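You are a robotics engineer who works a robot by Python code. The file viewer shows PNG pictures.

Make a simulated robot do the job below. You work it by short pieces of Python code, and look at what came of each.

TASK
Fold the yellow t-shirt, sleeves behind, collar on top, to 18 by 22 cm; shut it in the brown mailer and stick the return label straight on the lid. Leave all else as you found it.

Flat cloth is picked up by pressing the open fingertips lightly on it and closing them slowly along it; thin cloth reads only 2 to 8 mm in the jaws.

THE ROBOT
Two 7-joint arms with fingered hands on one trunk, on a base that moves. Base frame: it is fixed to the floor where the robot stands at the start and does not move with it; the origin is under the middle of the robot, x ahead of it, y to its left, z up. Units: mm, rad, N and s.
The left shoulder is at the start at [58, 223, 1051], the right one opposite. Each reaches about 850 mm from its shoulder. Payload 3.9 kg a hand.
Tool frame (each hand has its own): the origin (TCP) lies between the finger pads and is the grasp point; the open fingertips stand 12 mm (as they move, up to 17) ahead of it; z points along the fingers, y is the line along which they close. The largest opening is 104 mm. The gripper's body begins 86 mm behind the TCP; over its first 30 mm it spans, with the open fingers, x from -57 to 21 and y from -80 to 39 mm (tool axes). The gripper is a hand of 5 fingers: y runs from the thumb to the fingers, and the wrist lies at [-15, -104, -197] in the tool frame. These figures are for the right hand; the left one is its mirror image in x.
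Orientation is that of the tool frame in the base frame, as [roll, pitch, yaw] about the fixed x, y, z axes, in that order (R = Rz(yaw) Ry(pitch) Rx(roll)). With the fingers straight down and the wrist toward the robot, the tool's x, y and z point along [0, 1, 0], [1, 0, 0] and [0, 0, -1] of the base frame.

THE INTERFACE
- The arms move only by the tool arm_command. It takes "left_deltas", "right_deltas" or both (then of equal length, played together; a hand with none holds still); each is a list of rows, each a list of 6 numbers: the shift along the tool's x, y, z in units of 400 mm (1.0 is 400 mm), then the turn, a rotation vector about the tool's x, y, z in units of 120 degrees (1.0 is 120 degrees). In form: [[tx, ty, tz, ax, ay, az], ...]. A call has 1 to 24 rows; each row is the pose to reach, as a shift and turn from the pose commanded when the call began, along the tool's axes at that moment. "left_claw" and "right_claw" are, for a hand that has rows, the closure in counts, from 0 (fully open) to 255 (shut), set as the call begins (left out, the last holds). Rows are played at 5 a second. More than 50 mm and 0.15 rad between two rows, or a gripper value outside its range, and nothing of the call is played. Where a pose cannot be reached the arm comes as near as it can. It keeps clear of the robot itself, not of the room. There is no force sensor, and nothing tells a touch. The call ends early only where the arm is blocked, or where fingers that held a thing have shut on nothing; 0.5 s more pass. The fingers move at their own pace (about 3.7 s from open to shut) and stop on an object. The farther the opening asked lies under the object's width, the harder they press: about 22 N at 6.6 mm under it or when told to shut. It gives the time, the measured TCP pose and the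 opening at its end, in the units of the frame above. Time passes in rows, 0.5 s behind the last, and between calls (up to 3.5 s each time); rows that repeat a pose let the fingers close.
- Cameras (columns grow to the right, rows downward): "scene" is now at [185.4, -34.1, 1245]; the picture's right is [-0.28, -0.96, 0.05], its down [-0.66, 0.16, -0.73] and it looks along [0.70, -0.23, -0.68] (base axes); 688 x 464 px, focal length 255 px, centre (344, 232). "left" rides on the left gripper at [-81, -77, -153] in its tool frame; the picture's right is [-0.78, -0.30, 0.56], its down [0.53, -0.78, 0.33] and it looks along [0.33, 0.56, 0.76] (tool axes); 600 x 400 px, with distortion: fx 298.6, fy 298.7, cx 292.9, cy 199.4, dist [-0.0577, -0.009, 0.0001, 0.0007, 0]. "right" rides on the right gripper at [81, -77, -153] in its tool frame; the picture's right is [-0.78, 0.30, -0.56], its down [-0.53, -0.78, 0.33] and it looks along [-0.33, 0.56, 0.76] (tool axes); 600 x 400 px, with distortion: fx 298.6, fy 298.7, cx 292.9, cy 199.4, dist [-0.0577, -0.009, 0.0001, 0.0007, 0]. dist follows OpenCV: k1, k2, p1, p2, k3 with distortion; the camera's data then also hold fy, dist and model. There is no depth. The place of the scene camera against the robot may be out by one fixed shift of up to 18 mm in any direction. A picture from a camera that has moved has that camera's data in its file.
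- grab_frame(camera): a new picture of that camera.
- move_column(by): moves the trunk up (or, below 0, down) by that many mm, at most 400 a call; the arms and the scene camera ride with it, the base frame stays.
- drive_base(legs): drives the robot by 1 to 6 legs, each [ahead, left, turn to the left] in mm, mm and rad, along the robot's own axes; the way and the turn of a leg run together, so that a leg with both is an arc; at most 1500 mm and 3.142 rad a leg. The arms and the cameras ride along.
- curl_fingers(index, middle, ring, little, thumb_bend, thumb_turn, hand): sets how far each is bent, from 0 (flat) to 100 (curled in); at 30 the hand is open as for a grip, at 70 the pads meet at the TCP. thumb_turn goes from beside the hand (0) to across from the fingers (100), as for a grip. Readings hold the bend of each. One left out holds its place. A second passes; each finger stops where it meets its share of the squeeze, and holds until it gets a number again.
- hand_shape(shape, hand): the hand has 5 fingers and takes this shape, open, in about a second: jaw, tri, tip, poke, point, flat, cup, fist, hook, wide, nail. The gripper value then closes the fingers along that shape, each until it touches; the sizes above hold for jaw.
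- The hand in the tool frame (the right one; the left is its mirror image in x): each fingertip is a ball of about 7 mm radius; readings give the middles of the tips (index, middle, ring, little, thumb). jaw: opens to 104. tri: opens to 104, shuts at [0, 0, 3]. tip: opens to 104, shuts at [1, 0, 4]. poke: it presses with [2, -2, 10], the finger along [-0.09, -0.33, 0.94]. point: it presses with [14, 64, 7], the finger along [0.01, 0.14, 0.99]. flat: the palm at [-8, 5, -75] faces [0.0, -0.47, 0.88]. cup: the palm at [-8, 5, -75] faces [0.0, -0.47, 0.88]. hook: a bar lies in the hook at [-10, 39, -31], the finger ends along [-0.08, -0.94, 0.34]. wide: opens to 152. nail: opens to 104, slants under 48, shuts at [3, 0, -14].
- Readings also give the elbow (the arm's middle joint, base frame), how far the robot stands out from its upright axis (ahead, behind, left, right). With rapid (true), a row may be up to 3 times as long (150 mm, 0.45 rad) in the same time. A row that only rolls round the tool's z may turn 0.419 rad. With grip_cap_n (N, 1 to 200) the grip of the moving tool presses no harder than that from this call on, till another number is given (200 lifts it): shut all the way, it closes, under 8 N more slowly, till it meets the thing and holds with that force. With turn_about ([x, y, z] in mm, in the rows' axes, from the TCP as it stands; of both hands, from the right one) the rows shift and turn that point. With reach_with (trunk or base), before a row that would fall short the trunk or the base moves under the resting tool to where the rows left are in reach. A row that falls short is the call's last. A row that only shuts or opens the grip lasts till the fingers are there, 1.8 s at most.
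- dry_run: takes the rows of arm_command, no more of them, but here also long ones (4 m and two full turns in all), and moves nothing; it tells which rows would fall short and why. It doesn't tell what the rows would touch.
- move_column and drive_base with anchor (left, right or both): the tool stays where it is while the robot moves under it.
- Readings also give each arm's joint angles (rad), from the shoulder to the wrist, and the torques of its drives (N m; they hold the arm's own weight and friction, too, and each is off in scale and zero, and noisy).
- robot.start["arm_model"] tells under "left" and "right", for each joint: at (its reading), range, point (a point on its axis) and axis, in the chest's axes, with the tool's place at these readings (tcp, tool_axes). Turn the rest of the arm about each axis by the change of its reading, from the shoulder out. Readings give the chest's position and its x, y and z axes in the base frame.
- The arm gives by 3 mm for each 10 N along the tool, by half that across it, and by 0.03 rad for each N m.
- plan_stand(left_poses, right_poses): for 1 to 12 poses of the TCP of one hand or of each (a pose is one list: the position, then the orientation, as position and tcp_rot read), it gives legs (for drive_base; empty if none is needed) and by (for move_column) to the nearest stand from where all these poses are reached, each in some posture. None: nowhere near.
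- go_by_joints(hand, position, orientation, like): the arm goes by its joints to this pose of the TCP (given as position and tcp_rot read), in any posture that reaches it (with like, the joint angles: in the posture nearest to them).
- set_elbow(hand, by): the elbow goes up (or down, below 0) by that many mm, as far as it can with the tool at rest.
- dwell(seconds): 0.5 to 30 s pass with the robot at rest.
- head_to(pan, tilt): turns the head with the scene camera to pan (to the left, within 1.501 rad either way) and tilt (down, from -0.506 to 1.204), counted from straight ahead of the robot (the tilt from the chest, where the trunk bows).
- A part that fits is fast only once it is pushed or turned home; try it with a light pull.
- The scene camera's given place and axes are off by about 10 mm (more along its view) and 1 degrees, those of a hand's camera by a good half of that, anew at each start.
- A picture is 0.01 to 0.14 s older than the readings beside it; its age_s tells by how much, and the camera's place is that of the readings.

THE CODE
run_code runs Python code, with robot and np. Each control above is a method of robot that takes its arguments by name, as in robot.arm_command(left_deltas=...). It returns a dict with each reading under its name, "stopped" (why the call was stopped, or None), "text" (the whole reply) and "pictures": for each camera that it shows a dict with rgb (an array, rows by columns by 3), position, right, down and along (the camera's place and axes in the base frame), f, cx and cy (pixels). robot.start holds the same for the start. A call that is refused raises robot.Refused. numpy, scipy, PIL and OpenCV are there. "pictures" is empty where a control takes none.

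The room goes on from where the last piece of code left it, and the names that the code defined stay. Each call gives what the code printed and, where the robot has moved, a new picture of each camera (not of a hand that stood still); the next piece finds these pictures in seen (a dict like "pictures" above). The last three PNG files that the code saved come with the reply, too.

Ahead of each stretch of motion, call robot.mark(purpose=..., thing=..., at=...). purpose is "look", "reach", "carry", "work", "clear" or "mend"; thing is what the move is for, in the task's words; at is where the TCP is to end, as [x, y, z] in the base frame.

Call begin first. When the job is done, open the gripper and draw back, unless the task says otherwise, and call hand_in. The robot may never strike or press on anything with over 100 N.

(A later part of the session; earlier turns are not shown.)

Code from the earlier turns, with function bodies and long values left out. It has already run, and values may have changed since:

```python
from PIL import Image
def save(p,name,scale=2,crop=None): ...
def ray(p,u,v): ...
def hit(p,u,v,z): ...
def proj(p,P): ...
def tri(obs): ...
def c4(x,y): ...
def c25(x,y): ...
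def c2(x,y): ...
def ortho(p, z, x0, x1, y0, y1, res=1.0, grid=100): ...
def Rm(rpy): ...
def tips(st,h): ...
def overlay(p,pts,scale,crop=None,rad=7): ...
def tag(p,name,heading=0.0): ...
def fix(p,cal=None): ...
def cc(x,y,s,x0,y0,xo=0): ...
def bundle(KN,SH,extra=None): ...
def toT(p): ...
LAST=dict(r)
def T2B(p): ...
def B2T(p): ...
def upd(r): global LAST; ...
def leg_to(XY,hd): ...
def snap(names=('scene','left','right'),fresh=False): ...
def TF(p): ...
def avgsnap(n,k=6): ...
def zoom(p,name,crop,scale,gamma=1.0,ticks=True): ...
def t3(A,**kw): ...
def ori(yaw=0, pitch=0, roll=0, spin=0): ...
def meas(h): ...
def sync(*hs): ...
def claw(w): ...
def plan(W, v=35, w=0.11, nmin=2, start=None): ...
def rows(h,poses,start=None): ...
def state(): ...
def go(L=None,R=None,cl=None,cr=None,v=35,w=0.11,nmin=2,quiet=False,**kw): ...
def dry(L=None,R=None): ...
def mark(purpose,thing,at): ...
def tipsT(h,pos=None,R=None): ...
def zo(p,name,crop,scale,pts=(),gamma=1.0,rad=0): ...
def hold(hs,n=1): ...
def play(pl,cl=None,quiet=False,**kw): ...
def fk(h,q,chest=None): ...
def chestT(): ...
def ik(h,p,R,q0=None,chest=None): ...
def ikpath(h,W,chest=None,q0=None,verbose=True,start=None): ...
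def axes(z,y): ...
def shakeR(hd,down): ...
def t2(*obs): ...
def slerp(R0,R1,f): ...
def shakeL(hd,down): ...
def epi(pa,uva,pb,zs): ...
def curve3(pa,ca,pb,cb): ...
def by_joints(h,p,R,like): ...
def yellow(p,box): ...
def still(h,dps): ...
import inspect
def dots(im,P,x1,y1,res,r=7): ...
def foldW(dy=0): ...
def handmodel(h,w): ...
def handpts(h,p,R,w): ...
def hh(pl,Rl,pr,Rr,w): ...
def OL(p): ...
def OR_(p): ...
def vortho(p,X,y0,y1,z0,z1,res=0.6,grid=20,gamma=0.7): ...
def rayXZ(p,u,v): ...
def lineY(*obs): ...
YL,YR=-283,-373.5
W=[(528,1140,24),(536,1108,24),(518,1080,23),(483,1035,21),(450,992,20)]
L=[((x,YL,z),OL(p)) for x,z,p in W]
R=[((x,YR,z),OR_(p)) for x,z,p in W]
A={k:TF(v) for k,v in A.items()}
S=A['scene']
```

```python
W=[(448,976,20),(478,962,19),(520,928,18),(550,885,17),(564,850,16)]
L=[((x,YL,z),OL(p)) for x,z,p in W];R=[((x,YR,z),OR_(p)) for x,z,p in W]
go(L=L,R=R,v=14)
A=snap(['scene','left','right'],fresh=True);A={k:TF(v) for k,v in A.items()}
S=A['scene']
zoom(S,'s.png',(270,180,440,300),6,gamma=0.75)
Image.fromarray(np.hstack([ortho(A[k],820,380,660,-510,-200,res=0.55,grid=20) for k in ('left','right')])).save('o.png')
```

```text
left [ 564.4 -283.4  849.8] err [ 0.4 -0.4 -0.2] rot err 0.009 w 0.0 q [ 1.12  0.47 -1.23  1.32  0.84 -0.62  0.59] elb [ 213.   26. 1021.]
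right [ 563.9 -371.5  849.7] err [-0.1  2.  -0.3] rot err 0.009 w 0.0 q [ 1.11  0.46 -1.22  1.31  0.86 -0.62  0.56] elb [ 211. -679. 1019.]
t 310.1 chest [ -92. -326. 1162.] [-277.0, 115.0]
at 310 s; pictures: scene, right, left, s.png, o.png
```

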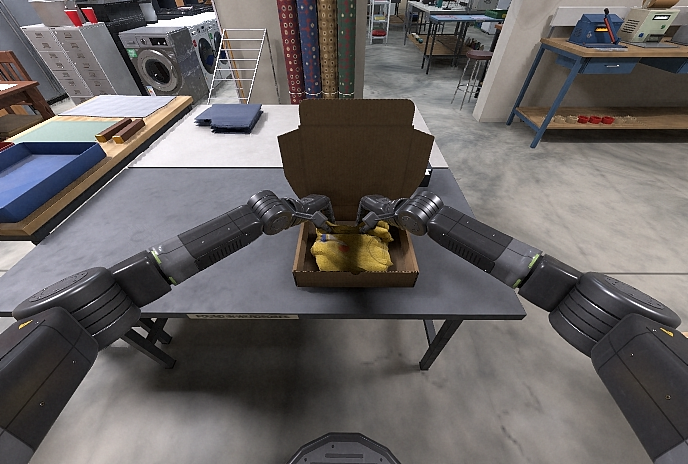

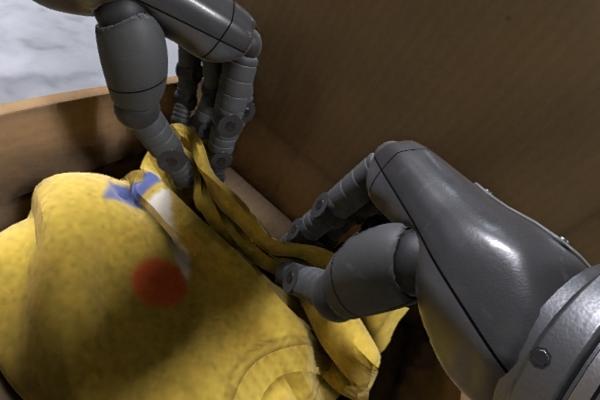

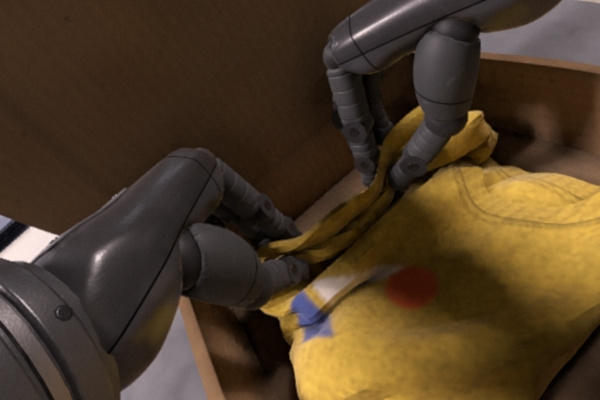

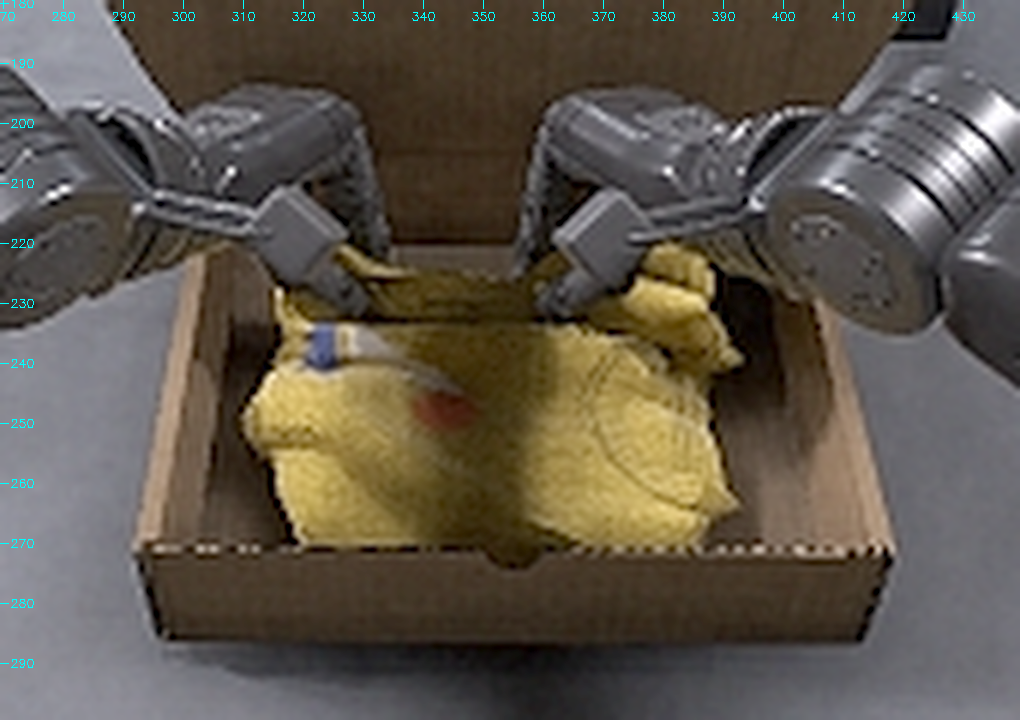

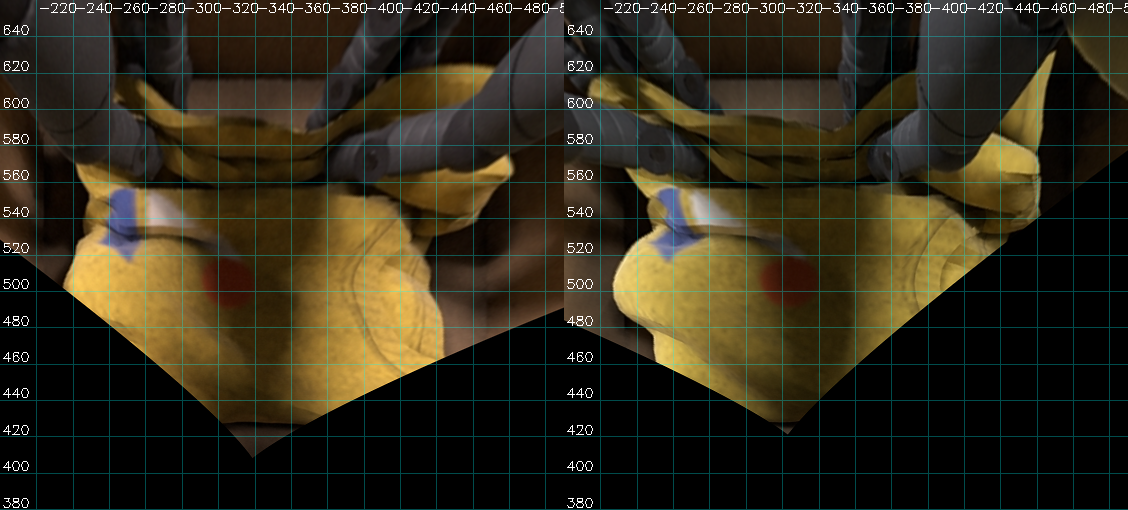

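```python
print('sun',t3(A,scene=(343.3,247.5),left=(410,286),right=(160,283)))
print('blue tip',t3(A,scene=(320,241.5),left=(305,342),right=(103,197)))
print('blue2',t3(A,left=(333,335),right=(110,185)))
print('bulge',t3(A,scene=(311,249),right=(36,190)))
print('neck lo',t3(A,scene=(392,263.5),left=(598,205)))
print('neck hi',t3(A,scene=(393,239),left=(497,133),right=(368,385)))
zoom(A['left'],'l.png',(230,90,600,400),3,gamma=0.7)
zoom(A['right'],'r.png',(0,110,430,400),2.7,gamma=0.7)
```

```text
sun (array([ 503.4, -325.5,  825.3]), [1.6, 1.6, 0.8])
blue tip (array([ 515.3, -261.5,  833.6]), [3.4, 4.5, 5.6])
blue2 (array([ 504.7, -273.6,  850.5]), [3.7, 3.7])
bulge (array([ 486.1, -243.7,  836.4]), [3.2, 3.2])
neck lo (array([ 465.6, -452.5,  800.5]), [5.4, 5.4])
neck hi (array([ 545.1, -463.3,  818.3]), [2.8, 4.5, 6.5])
at 310 s; pictures: l.png, r.png
```

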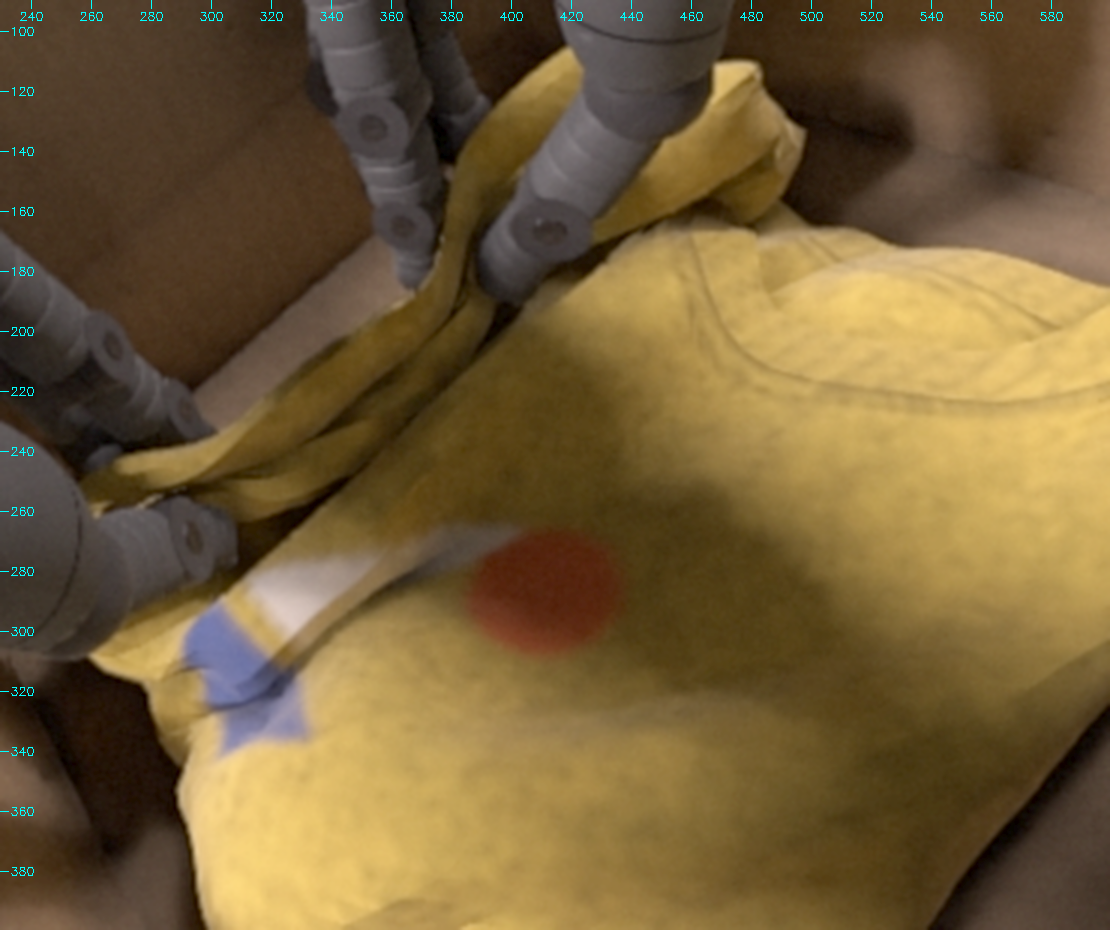

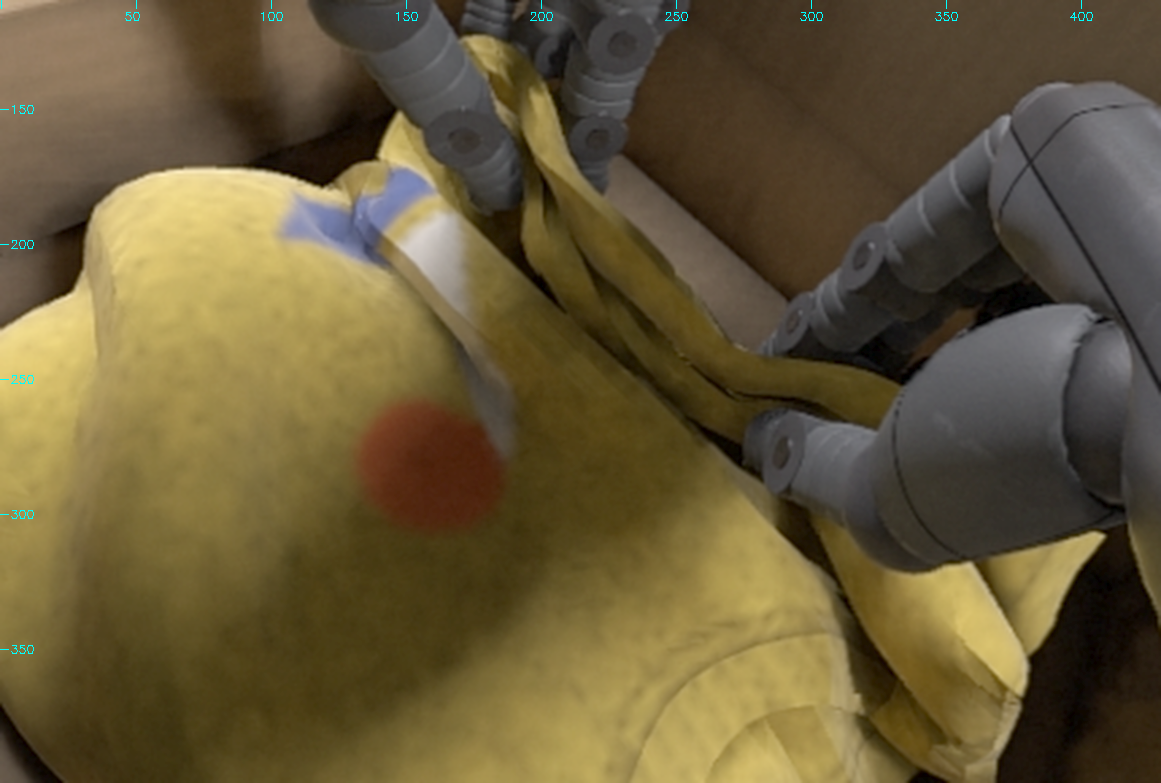

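```python
print(np.array(LAST['right_fingertips']).round(),np.array(LAST['left_fingertips']).round())
for p in (16,22,26,30,34):
    out=[]
    for h,O in (('left',OL),('right',OR_)):
        t=np.array(LAST[h+'_fingertips'])@O(p).T
        out.append((h,round(t[:,0].max()+7)))
    for w in (0,25,60):
        P_,r_=handpts('left',(0,0,0),OL(p),w);out.append((w,round((P_[:,0]+r_).max())))
    P_,r_=handpts('left',(586,YL,850),OL(p),25);m=(P_[:,1]+r_>-218)
    print(p,out,'lowest over wall %.0f'%(P_[m,2]-r_[m]).min())
```

```text
[[  6.   4.   4.]
 [-10.   4.   5.]
 [-27.  -2.  -0.]
 [-44.  41. -12.]
 [  1. -13.   3.]] [[ -7.   7.   5.]
 [ 12.   6.   4.]
 [ 27.   1.  -1.]
 [ 42.   1. -12.]
 [ -0. -11.   4.]]
16 [('left', 24), ('right', 60), (0, 52), (25, 58), (60, 67)] lowest over wall 888
22 [('left', 23), ('right', 58), (0, 46), (25, 52), (60, 61)] lowest over wall 880
26 [('left', 23), ('right', 57), (0, 43), (25, 48), (60, 57)] lowest over wall 874
30 [('left', 23), ('right', 56), (0, 39), (25, 44), (60, 52)] lowest over wall 868
34 [('left', 23), ('right', 54), (0, 35), (25, 40), (60, 51)] lowest over wall 862
at 310 s; pictures: none, as the robot has not moved
```

```python
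go(L=[((579,YL,876),OL(22))],R=[((578,YR-1,876),OR_(22))],v=9)
A=snap(['scene','left','right'],fresh=True);A={k:TF(v) for k,v in A.items()}
S=A['scene']
zoom(S,'s.png',(270,180,440,300),6,gamma=0.75)
Image.fromarray(np.hstack([ortho(A[k],820,380,660,-510,-200,res=0.55,grid=20) for k in ('left','right')])).save('o.png')
```

```text
left [ 578.7 -283.   875.5] err [-0.3  0.  -0.5] rot err 0.003 w 0.0 q [ 1.12  0.48 -1.22  1.33  0.78 -0.55  0.62] elb [ 213.   30. 1024.]
right [ 577.4 -372.7  875.4] err [-0.6  1.8 -0.6] rot err 0.005 w 0.0 q [ 1.12  0.48 -1.21  1.33  0.81 -0.55  0.59] elb [ 211. -685. 1023.]
t 311.5 chest [ -92. -327. 1162.] [-277.0, 115.0]
at 312 s; pictures: scene, right, left, s.png, o.png
```

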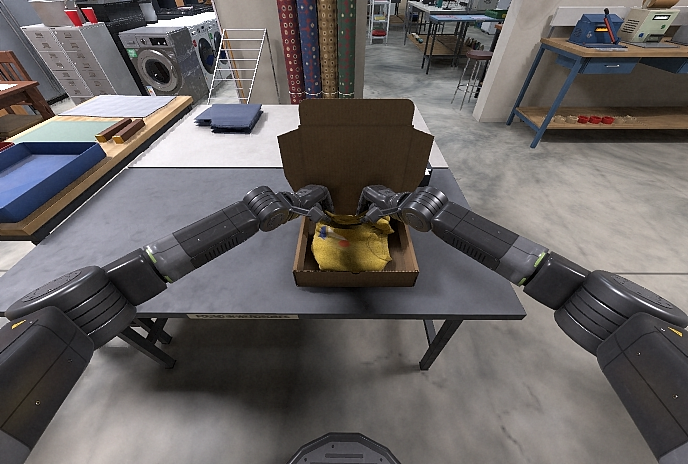

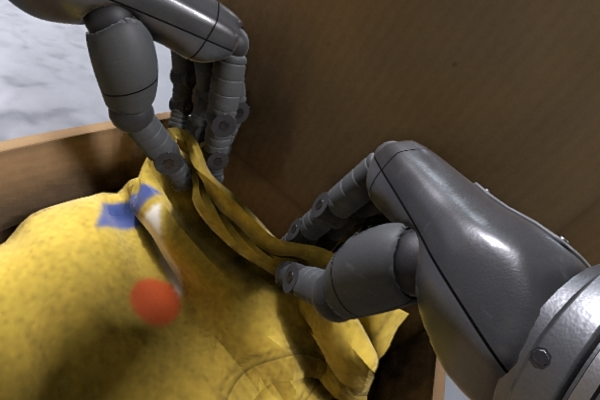

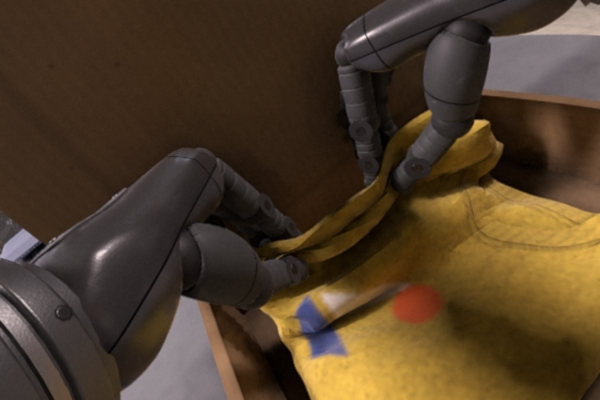

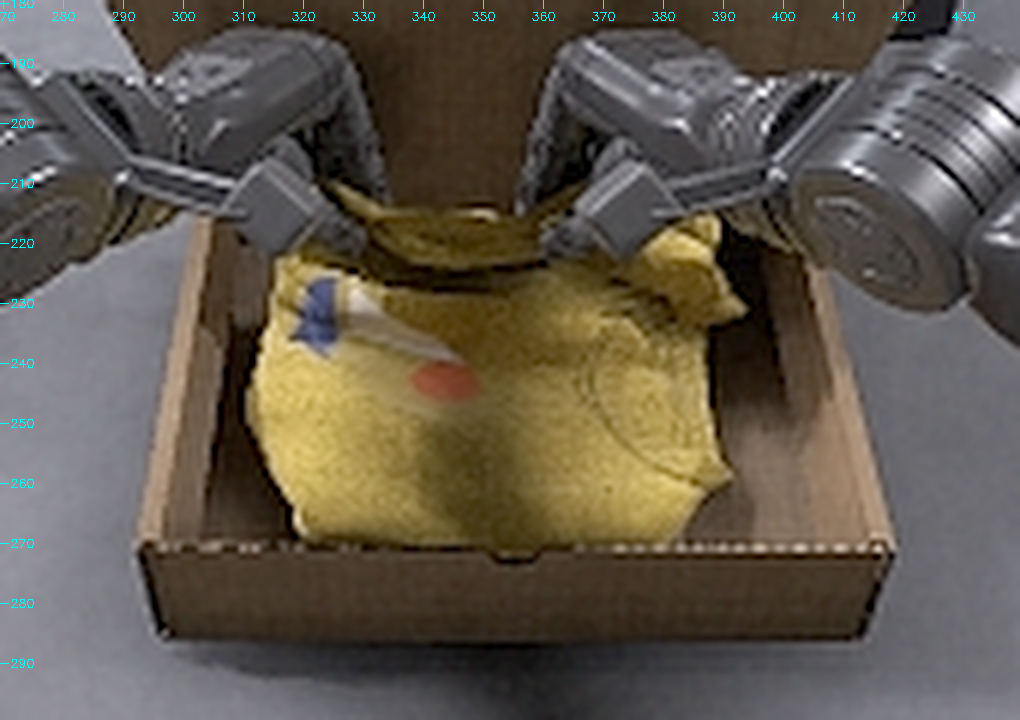

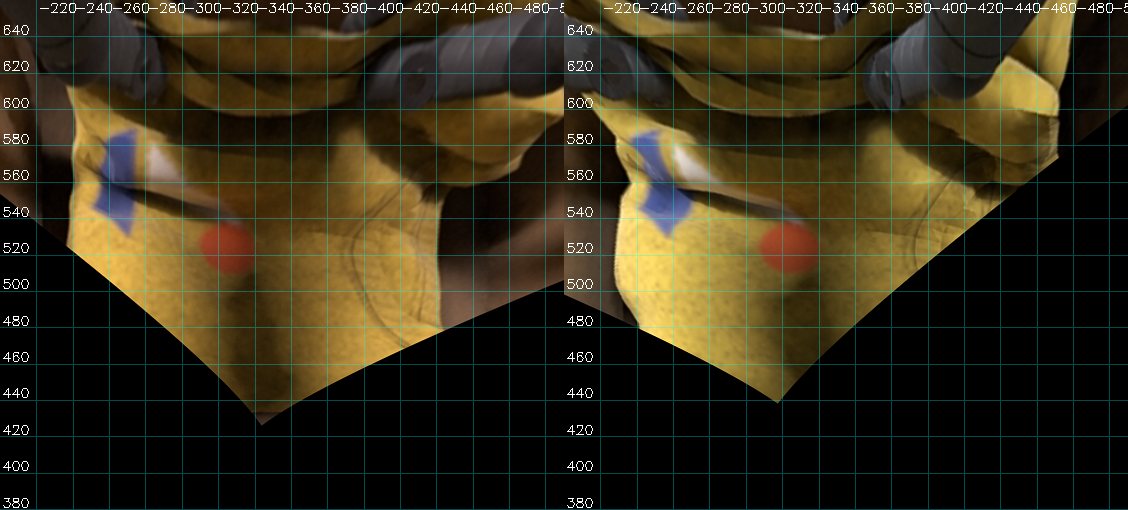

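```python
mark('clear','yellow t-shirt',(570,YL,930))
pl={h:still(h,[(0,0,0)]*4+[(0,0,2),(0,0,6),(0,0,12),(0,0,20),(-1,0,29),(-2,0,38),(-3,0,45),(-3,0,48)]) for h in ('left','right')}
play(pl,{'left':claw(30),'right':claw(30)})
A=snap(['scene','left','right'],fresh=True);A={k:TF(v) for k,v in A.items()}
S=A['scene']
zoom(S,'s.png',(270,180,440,300),6,gamma=0.75)
Image.fromarray(np.hstack([ortho(A[k],820,380,660,-510,-200,res=0.55,grid=20) for k in ('left','right')])).save('o.png')
```

```text
left [ 574.5 -282.4  925. ] err [-1.5  0.6  1. ] rot err 0.006 w 31.8 q [ 1.19  0.51 -1.19  1.42  0.82 -0.66  0.64] elb [ 217.   39. 1043.]
right [ 573.8 -373.5  924.6] err [-1.2  1.   0.6] rot err 0.005 w 30.7 q [ 1.18  0.51 -1.18  1.41  0.84 -0.65  0.6 ] elb [ 215. -694. 1043.]
t 316.4 chest [ -92. -326. 1162.] [-277.0, 115.0]
at 316 s; pictures: scene, right, left, s.png, o.png
```

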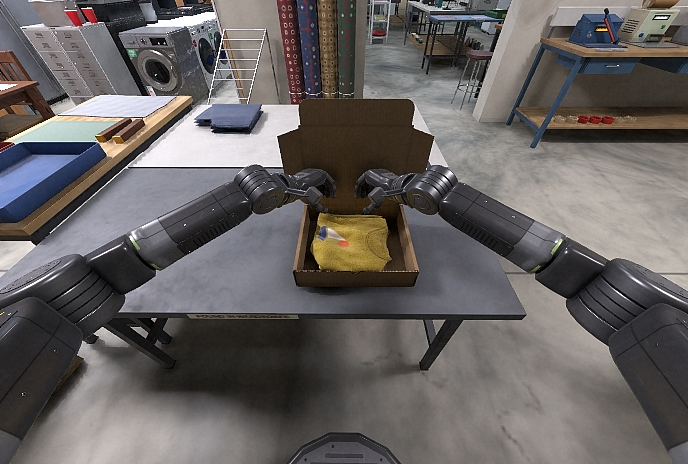

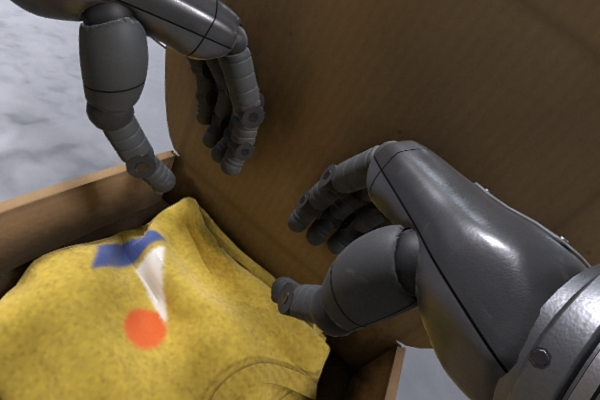

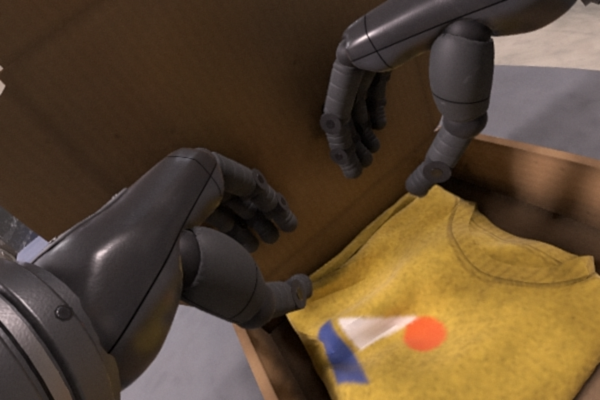

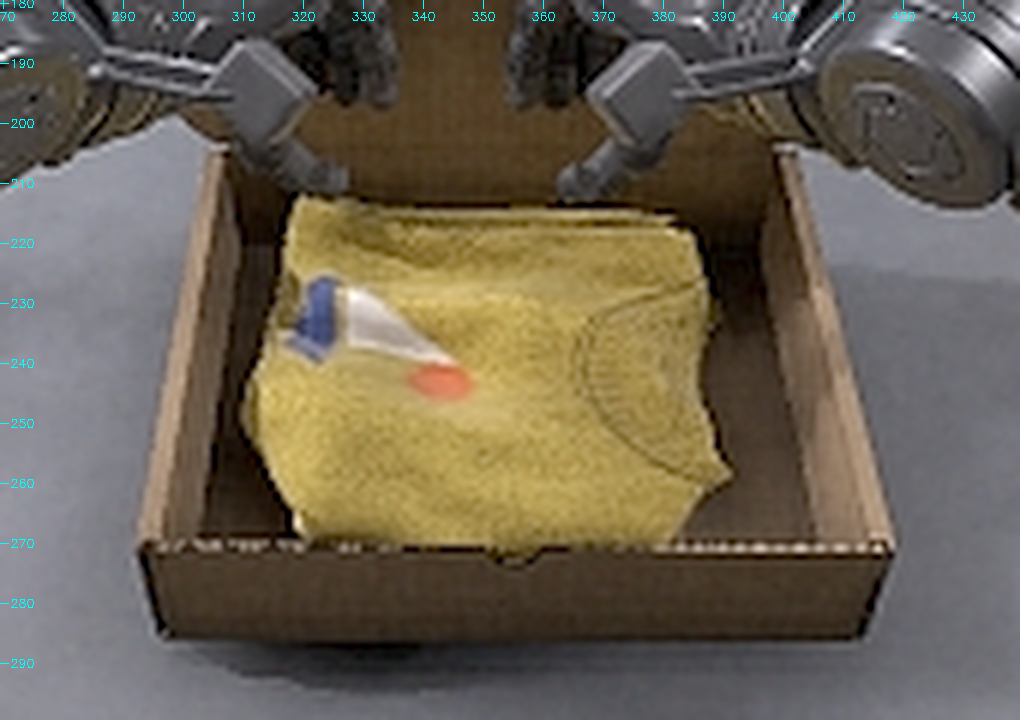

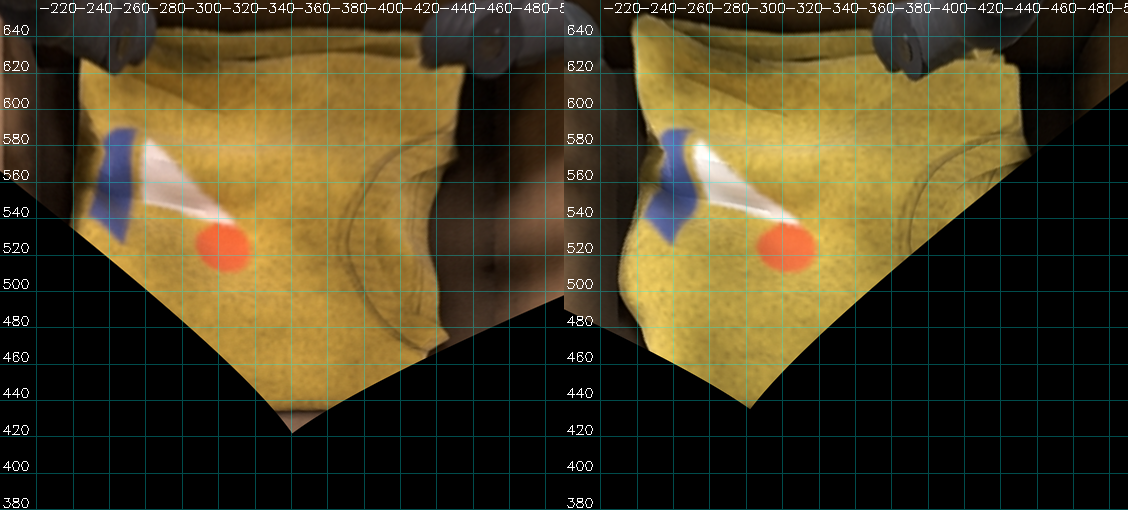

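```python
mark('clear','yellow t-shirt',(500,-265,985))
go(L=[((505,-268,975),ori(-22,12,-14))],R=[((505,-420,975),ori(22,12,14))],v=25)
A=snap(['scene','left','right'],fresh=True);A={k:TF(v) for k,v in A.items()}
S=A['scene']
Image.fromarray(np.hstack([ortho(A[k],818,380,660,-510,-200,res=0.5,grid=20) for k in ('left','right')])).save('o.png')
```

```text
left [ 502.9 -268.1  976.2] err [-2.1 -0.1  1.2] rot err 0.002 w 31.8 q [ 1.3   0.64 -1.18  1.68  1.01 -0.95  0.72] elb [ 209.   76. 1080.]
right [ 504.3 -419.2  975.2] err [-0.7  0.8  0.2] rot err 0.005 w 30.7 q [ 1.27  0.7  -1.14  1.68  1.07 -0.93  0.62] elb [ 193. -748. 1078.]
t 317.8 chest [ -92. -327. 1162.] [-277.0, 115.0]
at 318 s; pictures: scene, right, left, o.png
```

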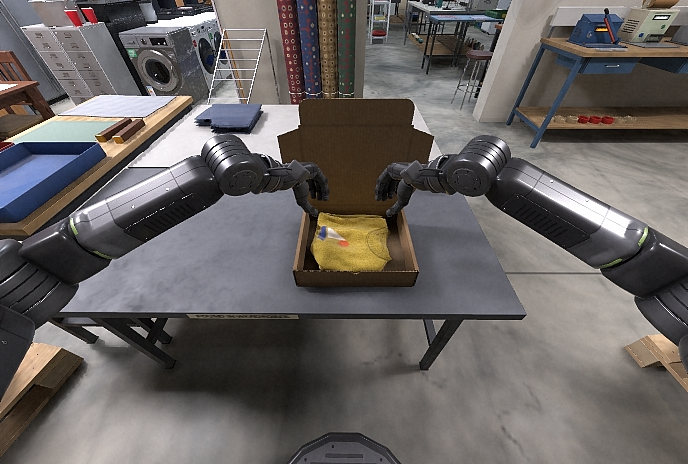

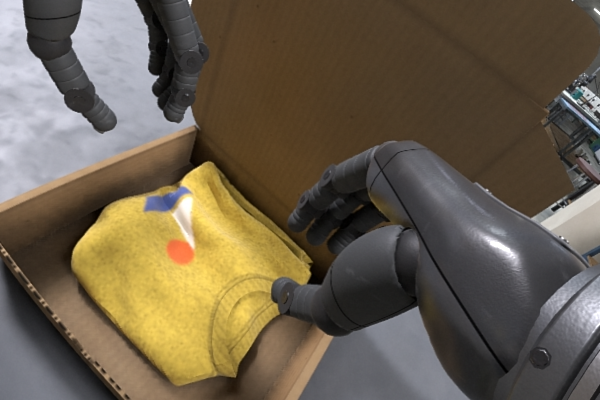

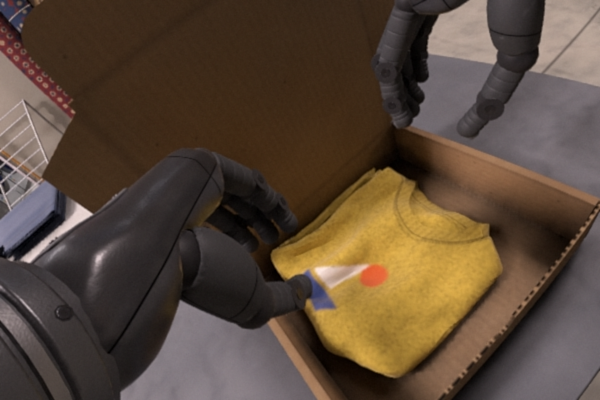

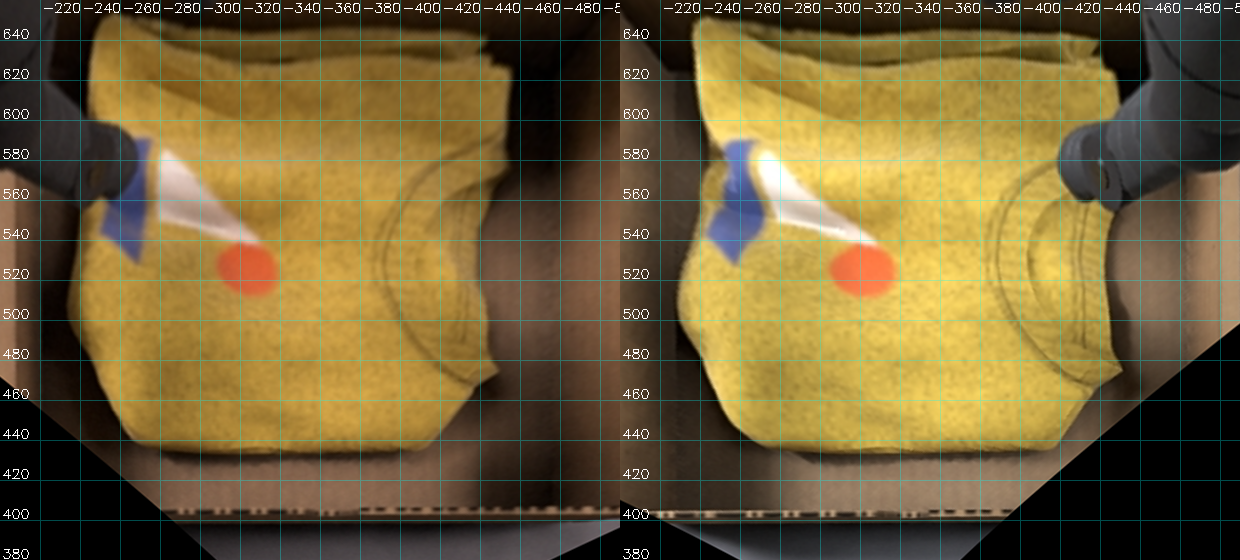

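```python
A['left']=TF(avgsnap('left',3));A['right']=TF(avgsnap('right',3));A['scene']=S=TF(avgsnap('scene',3))
zoom(A['left'],'l.png',(255,150,525,390),4,gamma=0.8)
zoom(A['right'],'r.png',(60,150,330,395),4,gamma=0.8)
print('back-left',t3(A,left=(272,252),right=(208,161),scene=(319,212.5)))
print('hem right',t3(A,left=(378,168),right=(312,261)))
print('neck lo',t3(A,left=(489,224),right=(236,376),scene=(391.5,259)))
print('front',lineY((A['left'],(450,333)),(A['right'],(120,330))))
print('hem back',lineY((A['left'],(330,210)),(A['right'],(260,211)),(S,(350,214))))
```

```text
back-left (array([ 623.4, -254.6,  847.6]), [1.7, 0.9, 1.4])
hem right (array([ 624.3, -437.2,  833.9]), [2.0, 2.0])
neck lo (array([ 476.8, -452.7,  812.2]), [1.0, 1.4, 1.4])
front (array([439.6, 779.7]), array([0., 0.]))
hem back (array([612.3, 851.6]), array([ 2.3, -2.5,  0.1]))
at 318 s; pictures: l.png, r.png
```

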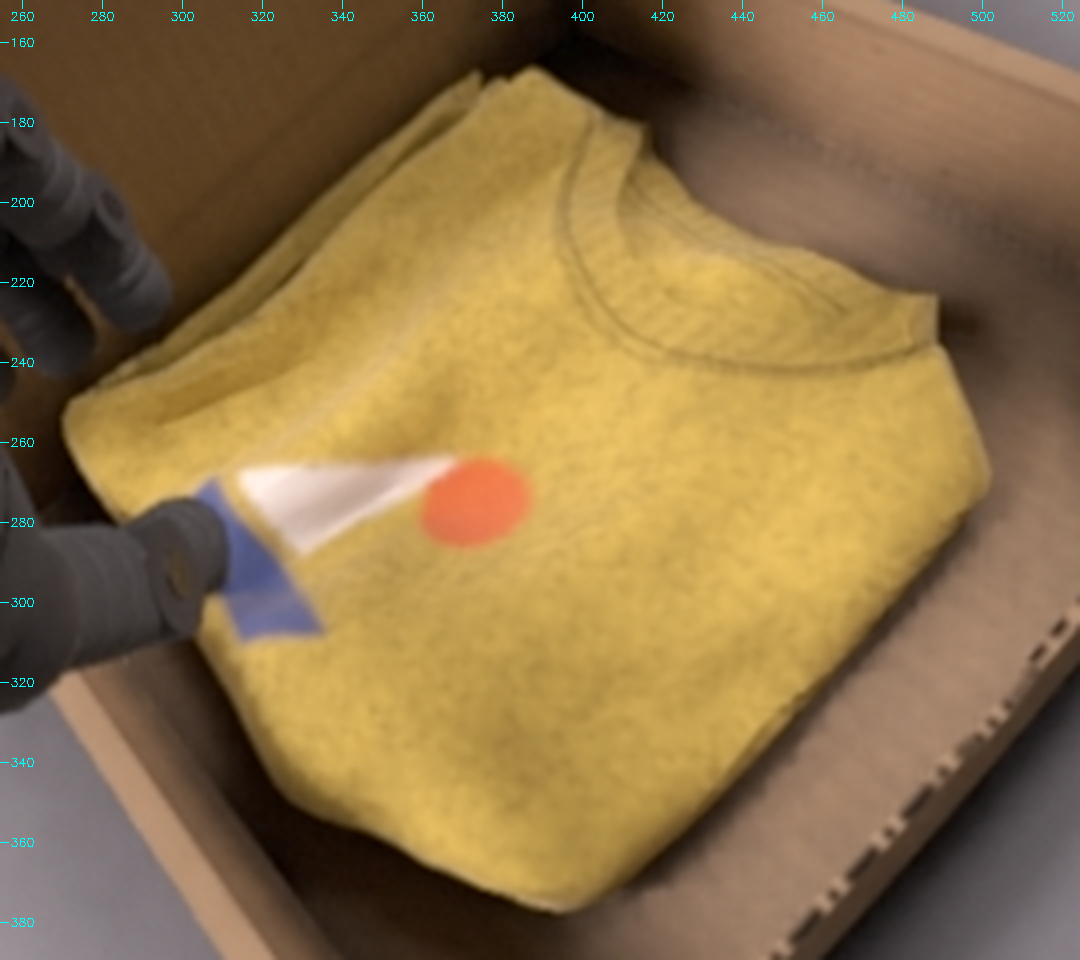

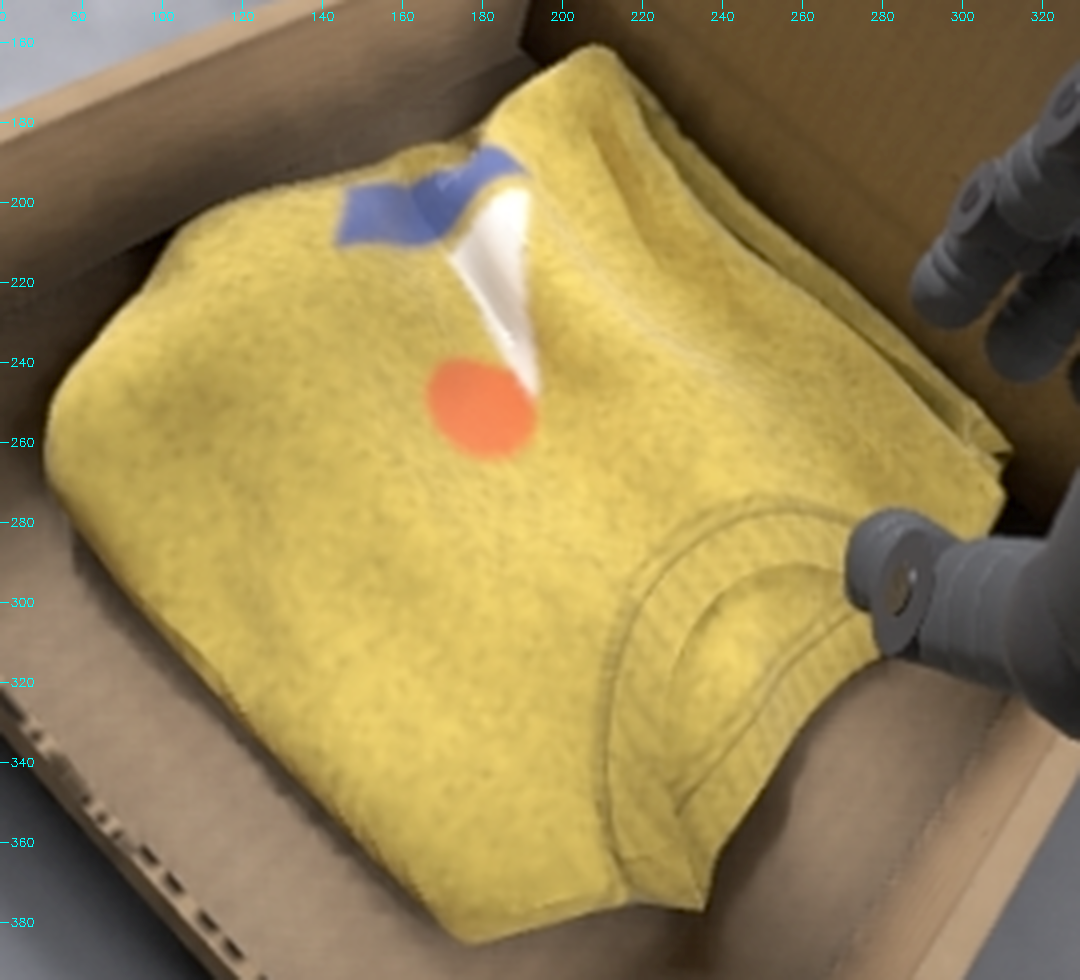

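```python
RLp=ori(-20,12,-8);RRp=ori(20,12,8)
for h,R_,p in (('left',RLp,(573,-278,826)),('right',RRp,(573,-405,826))):
    P_,r_=handpts(h,p,R_,30);m=(P_[:,1]+r_>-218)|(P_[:,1]-r_<-491)
    print(h,'fwd',(P_[:,0]+r_).max().round(),'lowest over walls',(P_[m,2]-r_[m]).min().round(),tipsT(h,p,R_).round().tolist())
mark('work','yellow t-shirt',(573,-278,826))
go(L=[((565,-278,885),RLp),((573,-278,850),None),((573,-278,827),None)],R=[((565,-405,885),RRp),((573,-405,850),None),((573,-405,827),None)],v=[35,22,10])
A=snap(['scene','left','right'],fresh=True);A={k:TF(v) for k,v in A.items()}
```

```text
left fwd 633.0 lowest over walls 902.0 [[591.0, -292.0, 827.0], [598.0, -276.0, 826.0], [605.0, -260.0, 827.0], [610.0, -244.0, 837.0], [552.0, -271.0, 818.0]]
right fwd 633.0 lowest over walls 925.0 [[592.0, -391.0, 828.0], [597.0, -407.0, 825.0], [604.0, -422.0, 826.0], [609.0, -438.0, 838.0], [552.0, -412.0, 818.0]]
left [ 571.4 -278.3  828.5] err [-1.6 -0.3  1.5] rot err 0.004 w 31.8 q [ 1.14  0.41 -1.28  1.24  0.8  -0.69  0.63] elb [ 223.    9. 1025.]
right [ 571.6 -404.7  827.6] err [-1.4  0.3  0.6] rot err 0.003 w 30.7 q [ 1.13  0.46 -1.25  1.25  0.84 -0.68  0.56] elb [ 213. -680. 1023.]
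t 320.1 chest [ -92. -327. 1162.] [-277.0, 115.0]
at 320 s; pictures: scene, right, left
```

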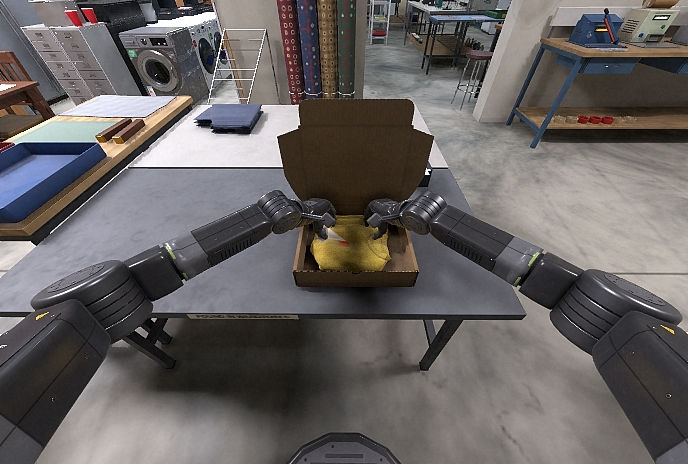

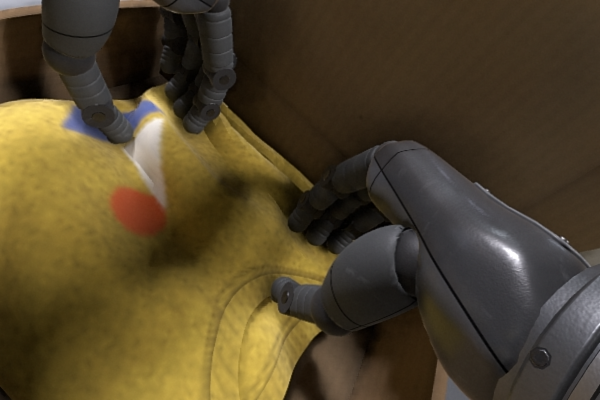

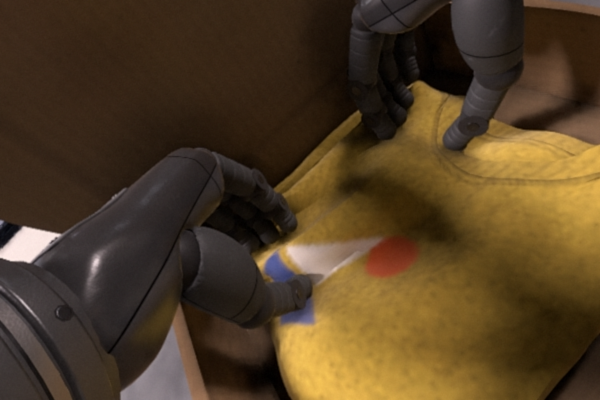

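```python
S=TF(avgsnap('scene',4))
Image.fromarray(vortho(S,638,-580,-130,820,1190,res=0.4,grid=20,gamma=0.55)).save('o.png')
zoom(S,'s.png',(265,85,445,295),4.5,gamma=0.6)
print(S['position'])
```

```text
[  49.72 -332.1  1341.89]
at 320 s; pictures: o.png, s.png
```

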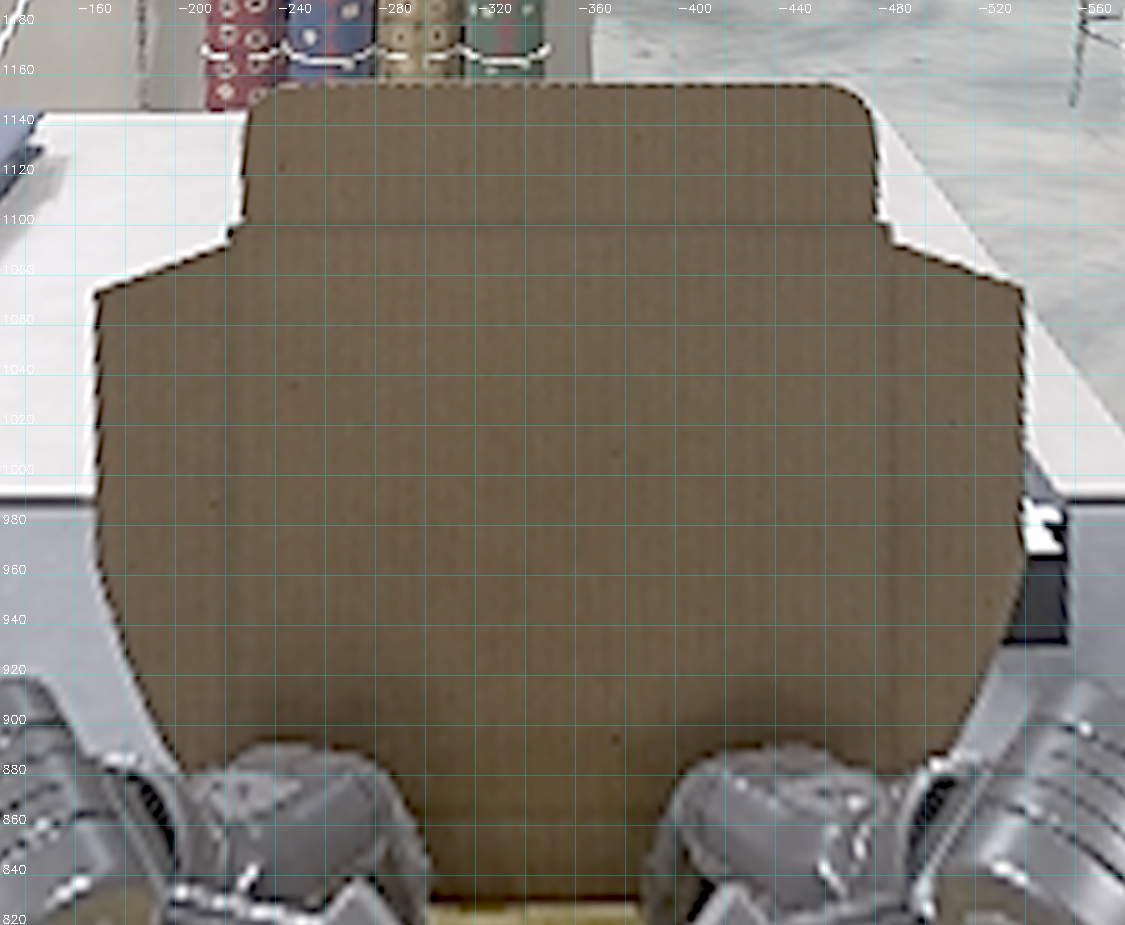

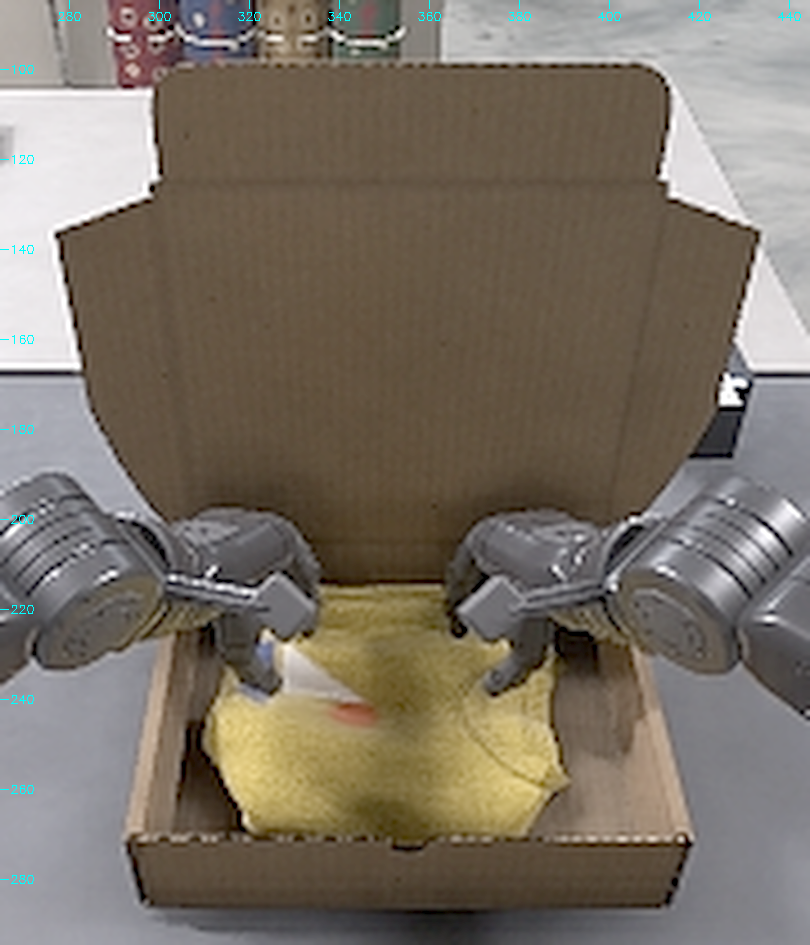

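```python
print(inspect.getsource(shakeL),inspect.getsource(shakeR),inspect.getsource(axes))
Image.fromarray(np.hstack([zoom(A['left'],None,(335,0,535,170),3.2,gamma=0.45),zoom(A['right'],None,(255,135,425,305),3.2,gamma=0.45)])).save('h.png')
Image.fromarray(np.hstack([zoom(A['right'],None,(40,0,240,170),3.2,gamma=0.45),zoom(A['left'],None,(170,135,340,305),3.2,gamma=0.45)])).save('g.png')
```

```text
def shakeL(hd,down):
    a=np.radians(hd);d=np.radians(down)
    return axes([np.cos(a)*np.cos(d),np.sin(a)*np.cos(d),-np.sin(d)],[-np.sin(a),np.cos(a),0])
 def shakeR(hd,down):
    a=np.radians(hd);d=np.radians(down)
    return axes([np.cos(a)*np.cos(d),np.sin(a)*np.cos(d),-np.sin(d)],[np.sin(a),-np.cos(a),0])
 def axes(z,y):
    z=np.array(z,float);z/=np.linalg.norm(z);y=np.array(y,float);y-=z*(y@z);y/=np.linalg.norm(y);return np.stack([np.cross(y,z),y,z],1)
at 320 s; pictures: h.png, g.png
```

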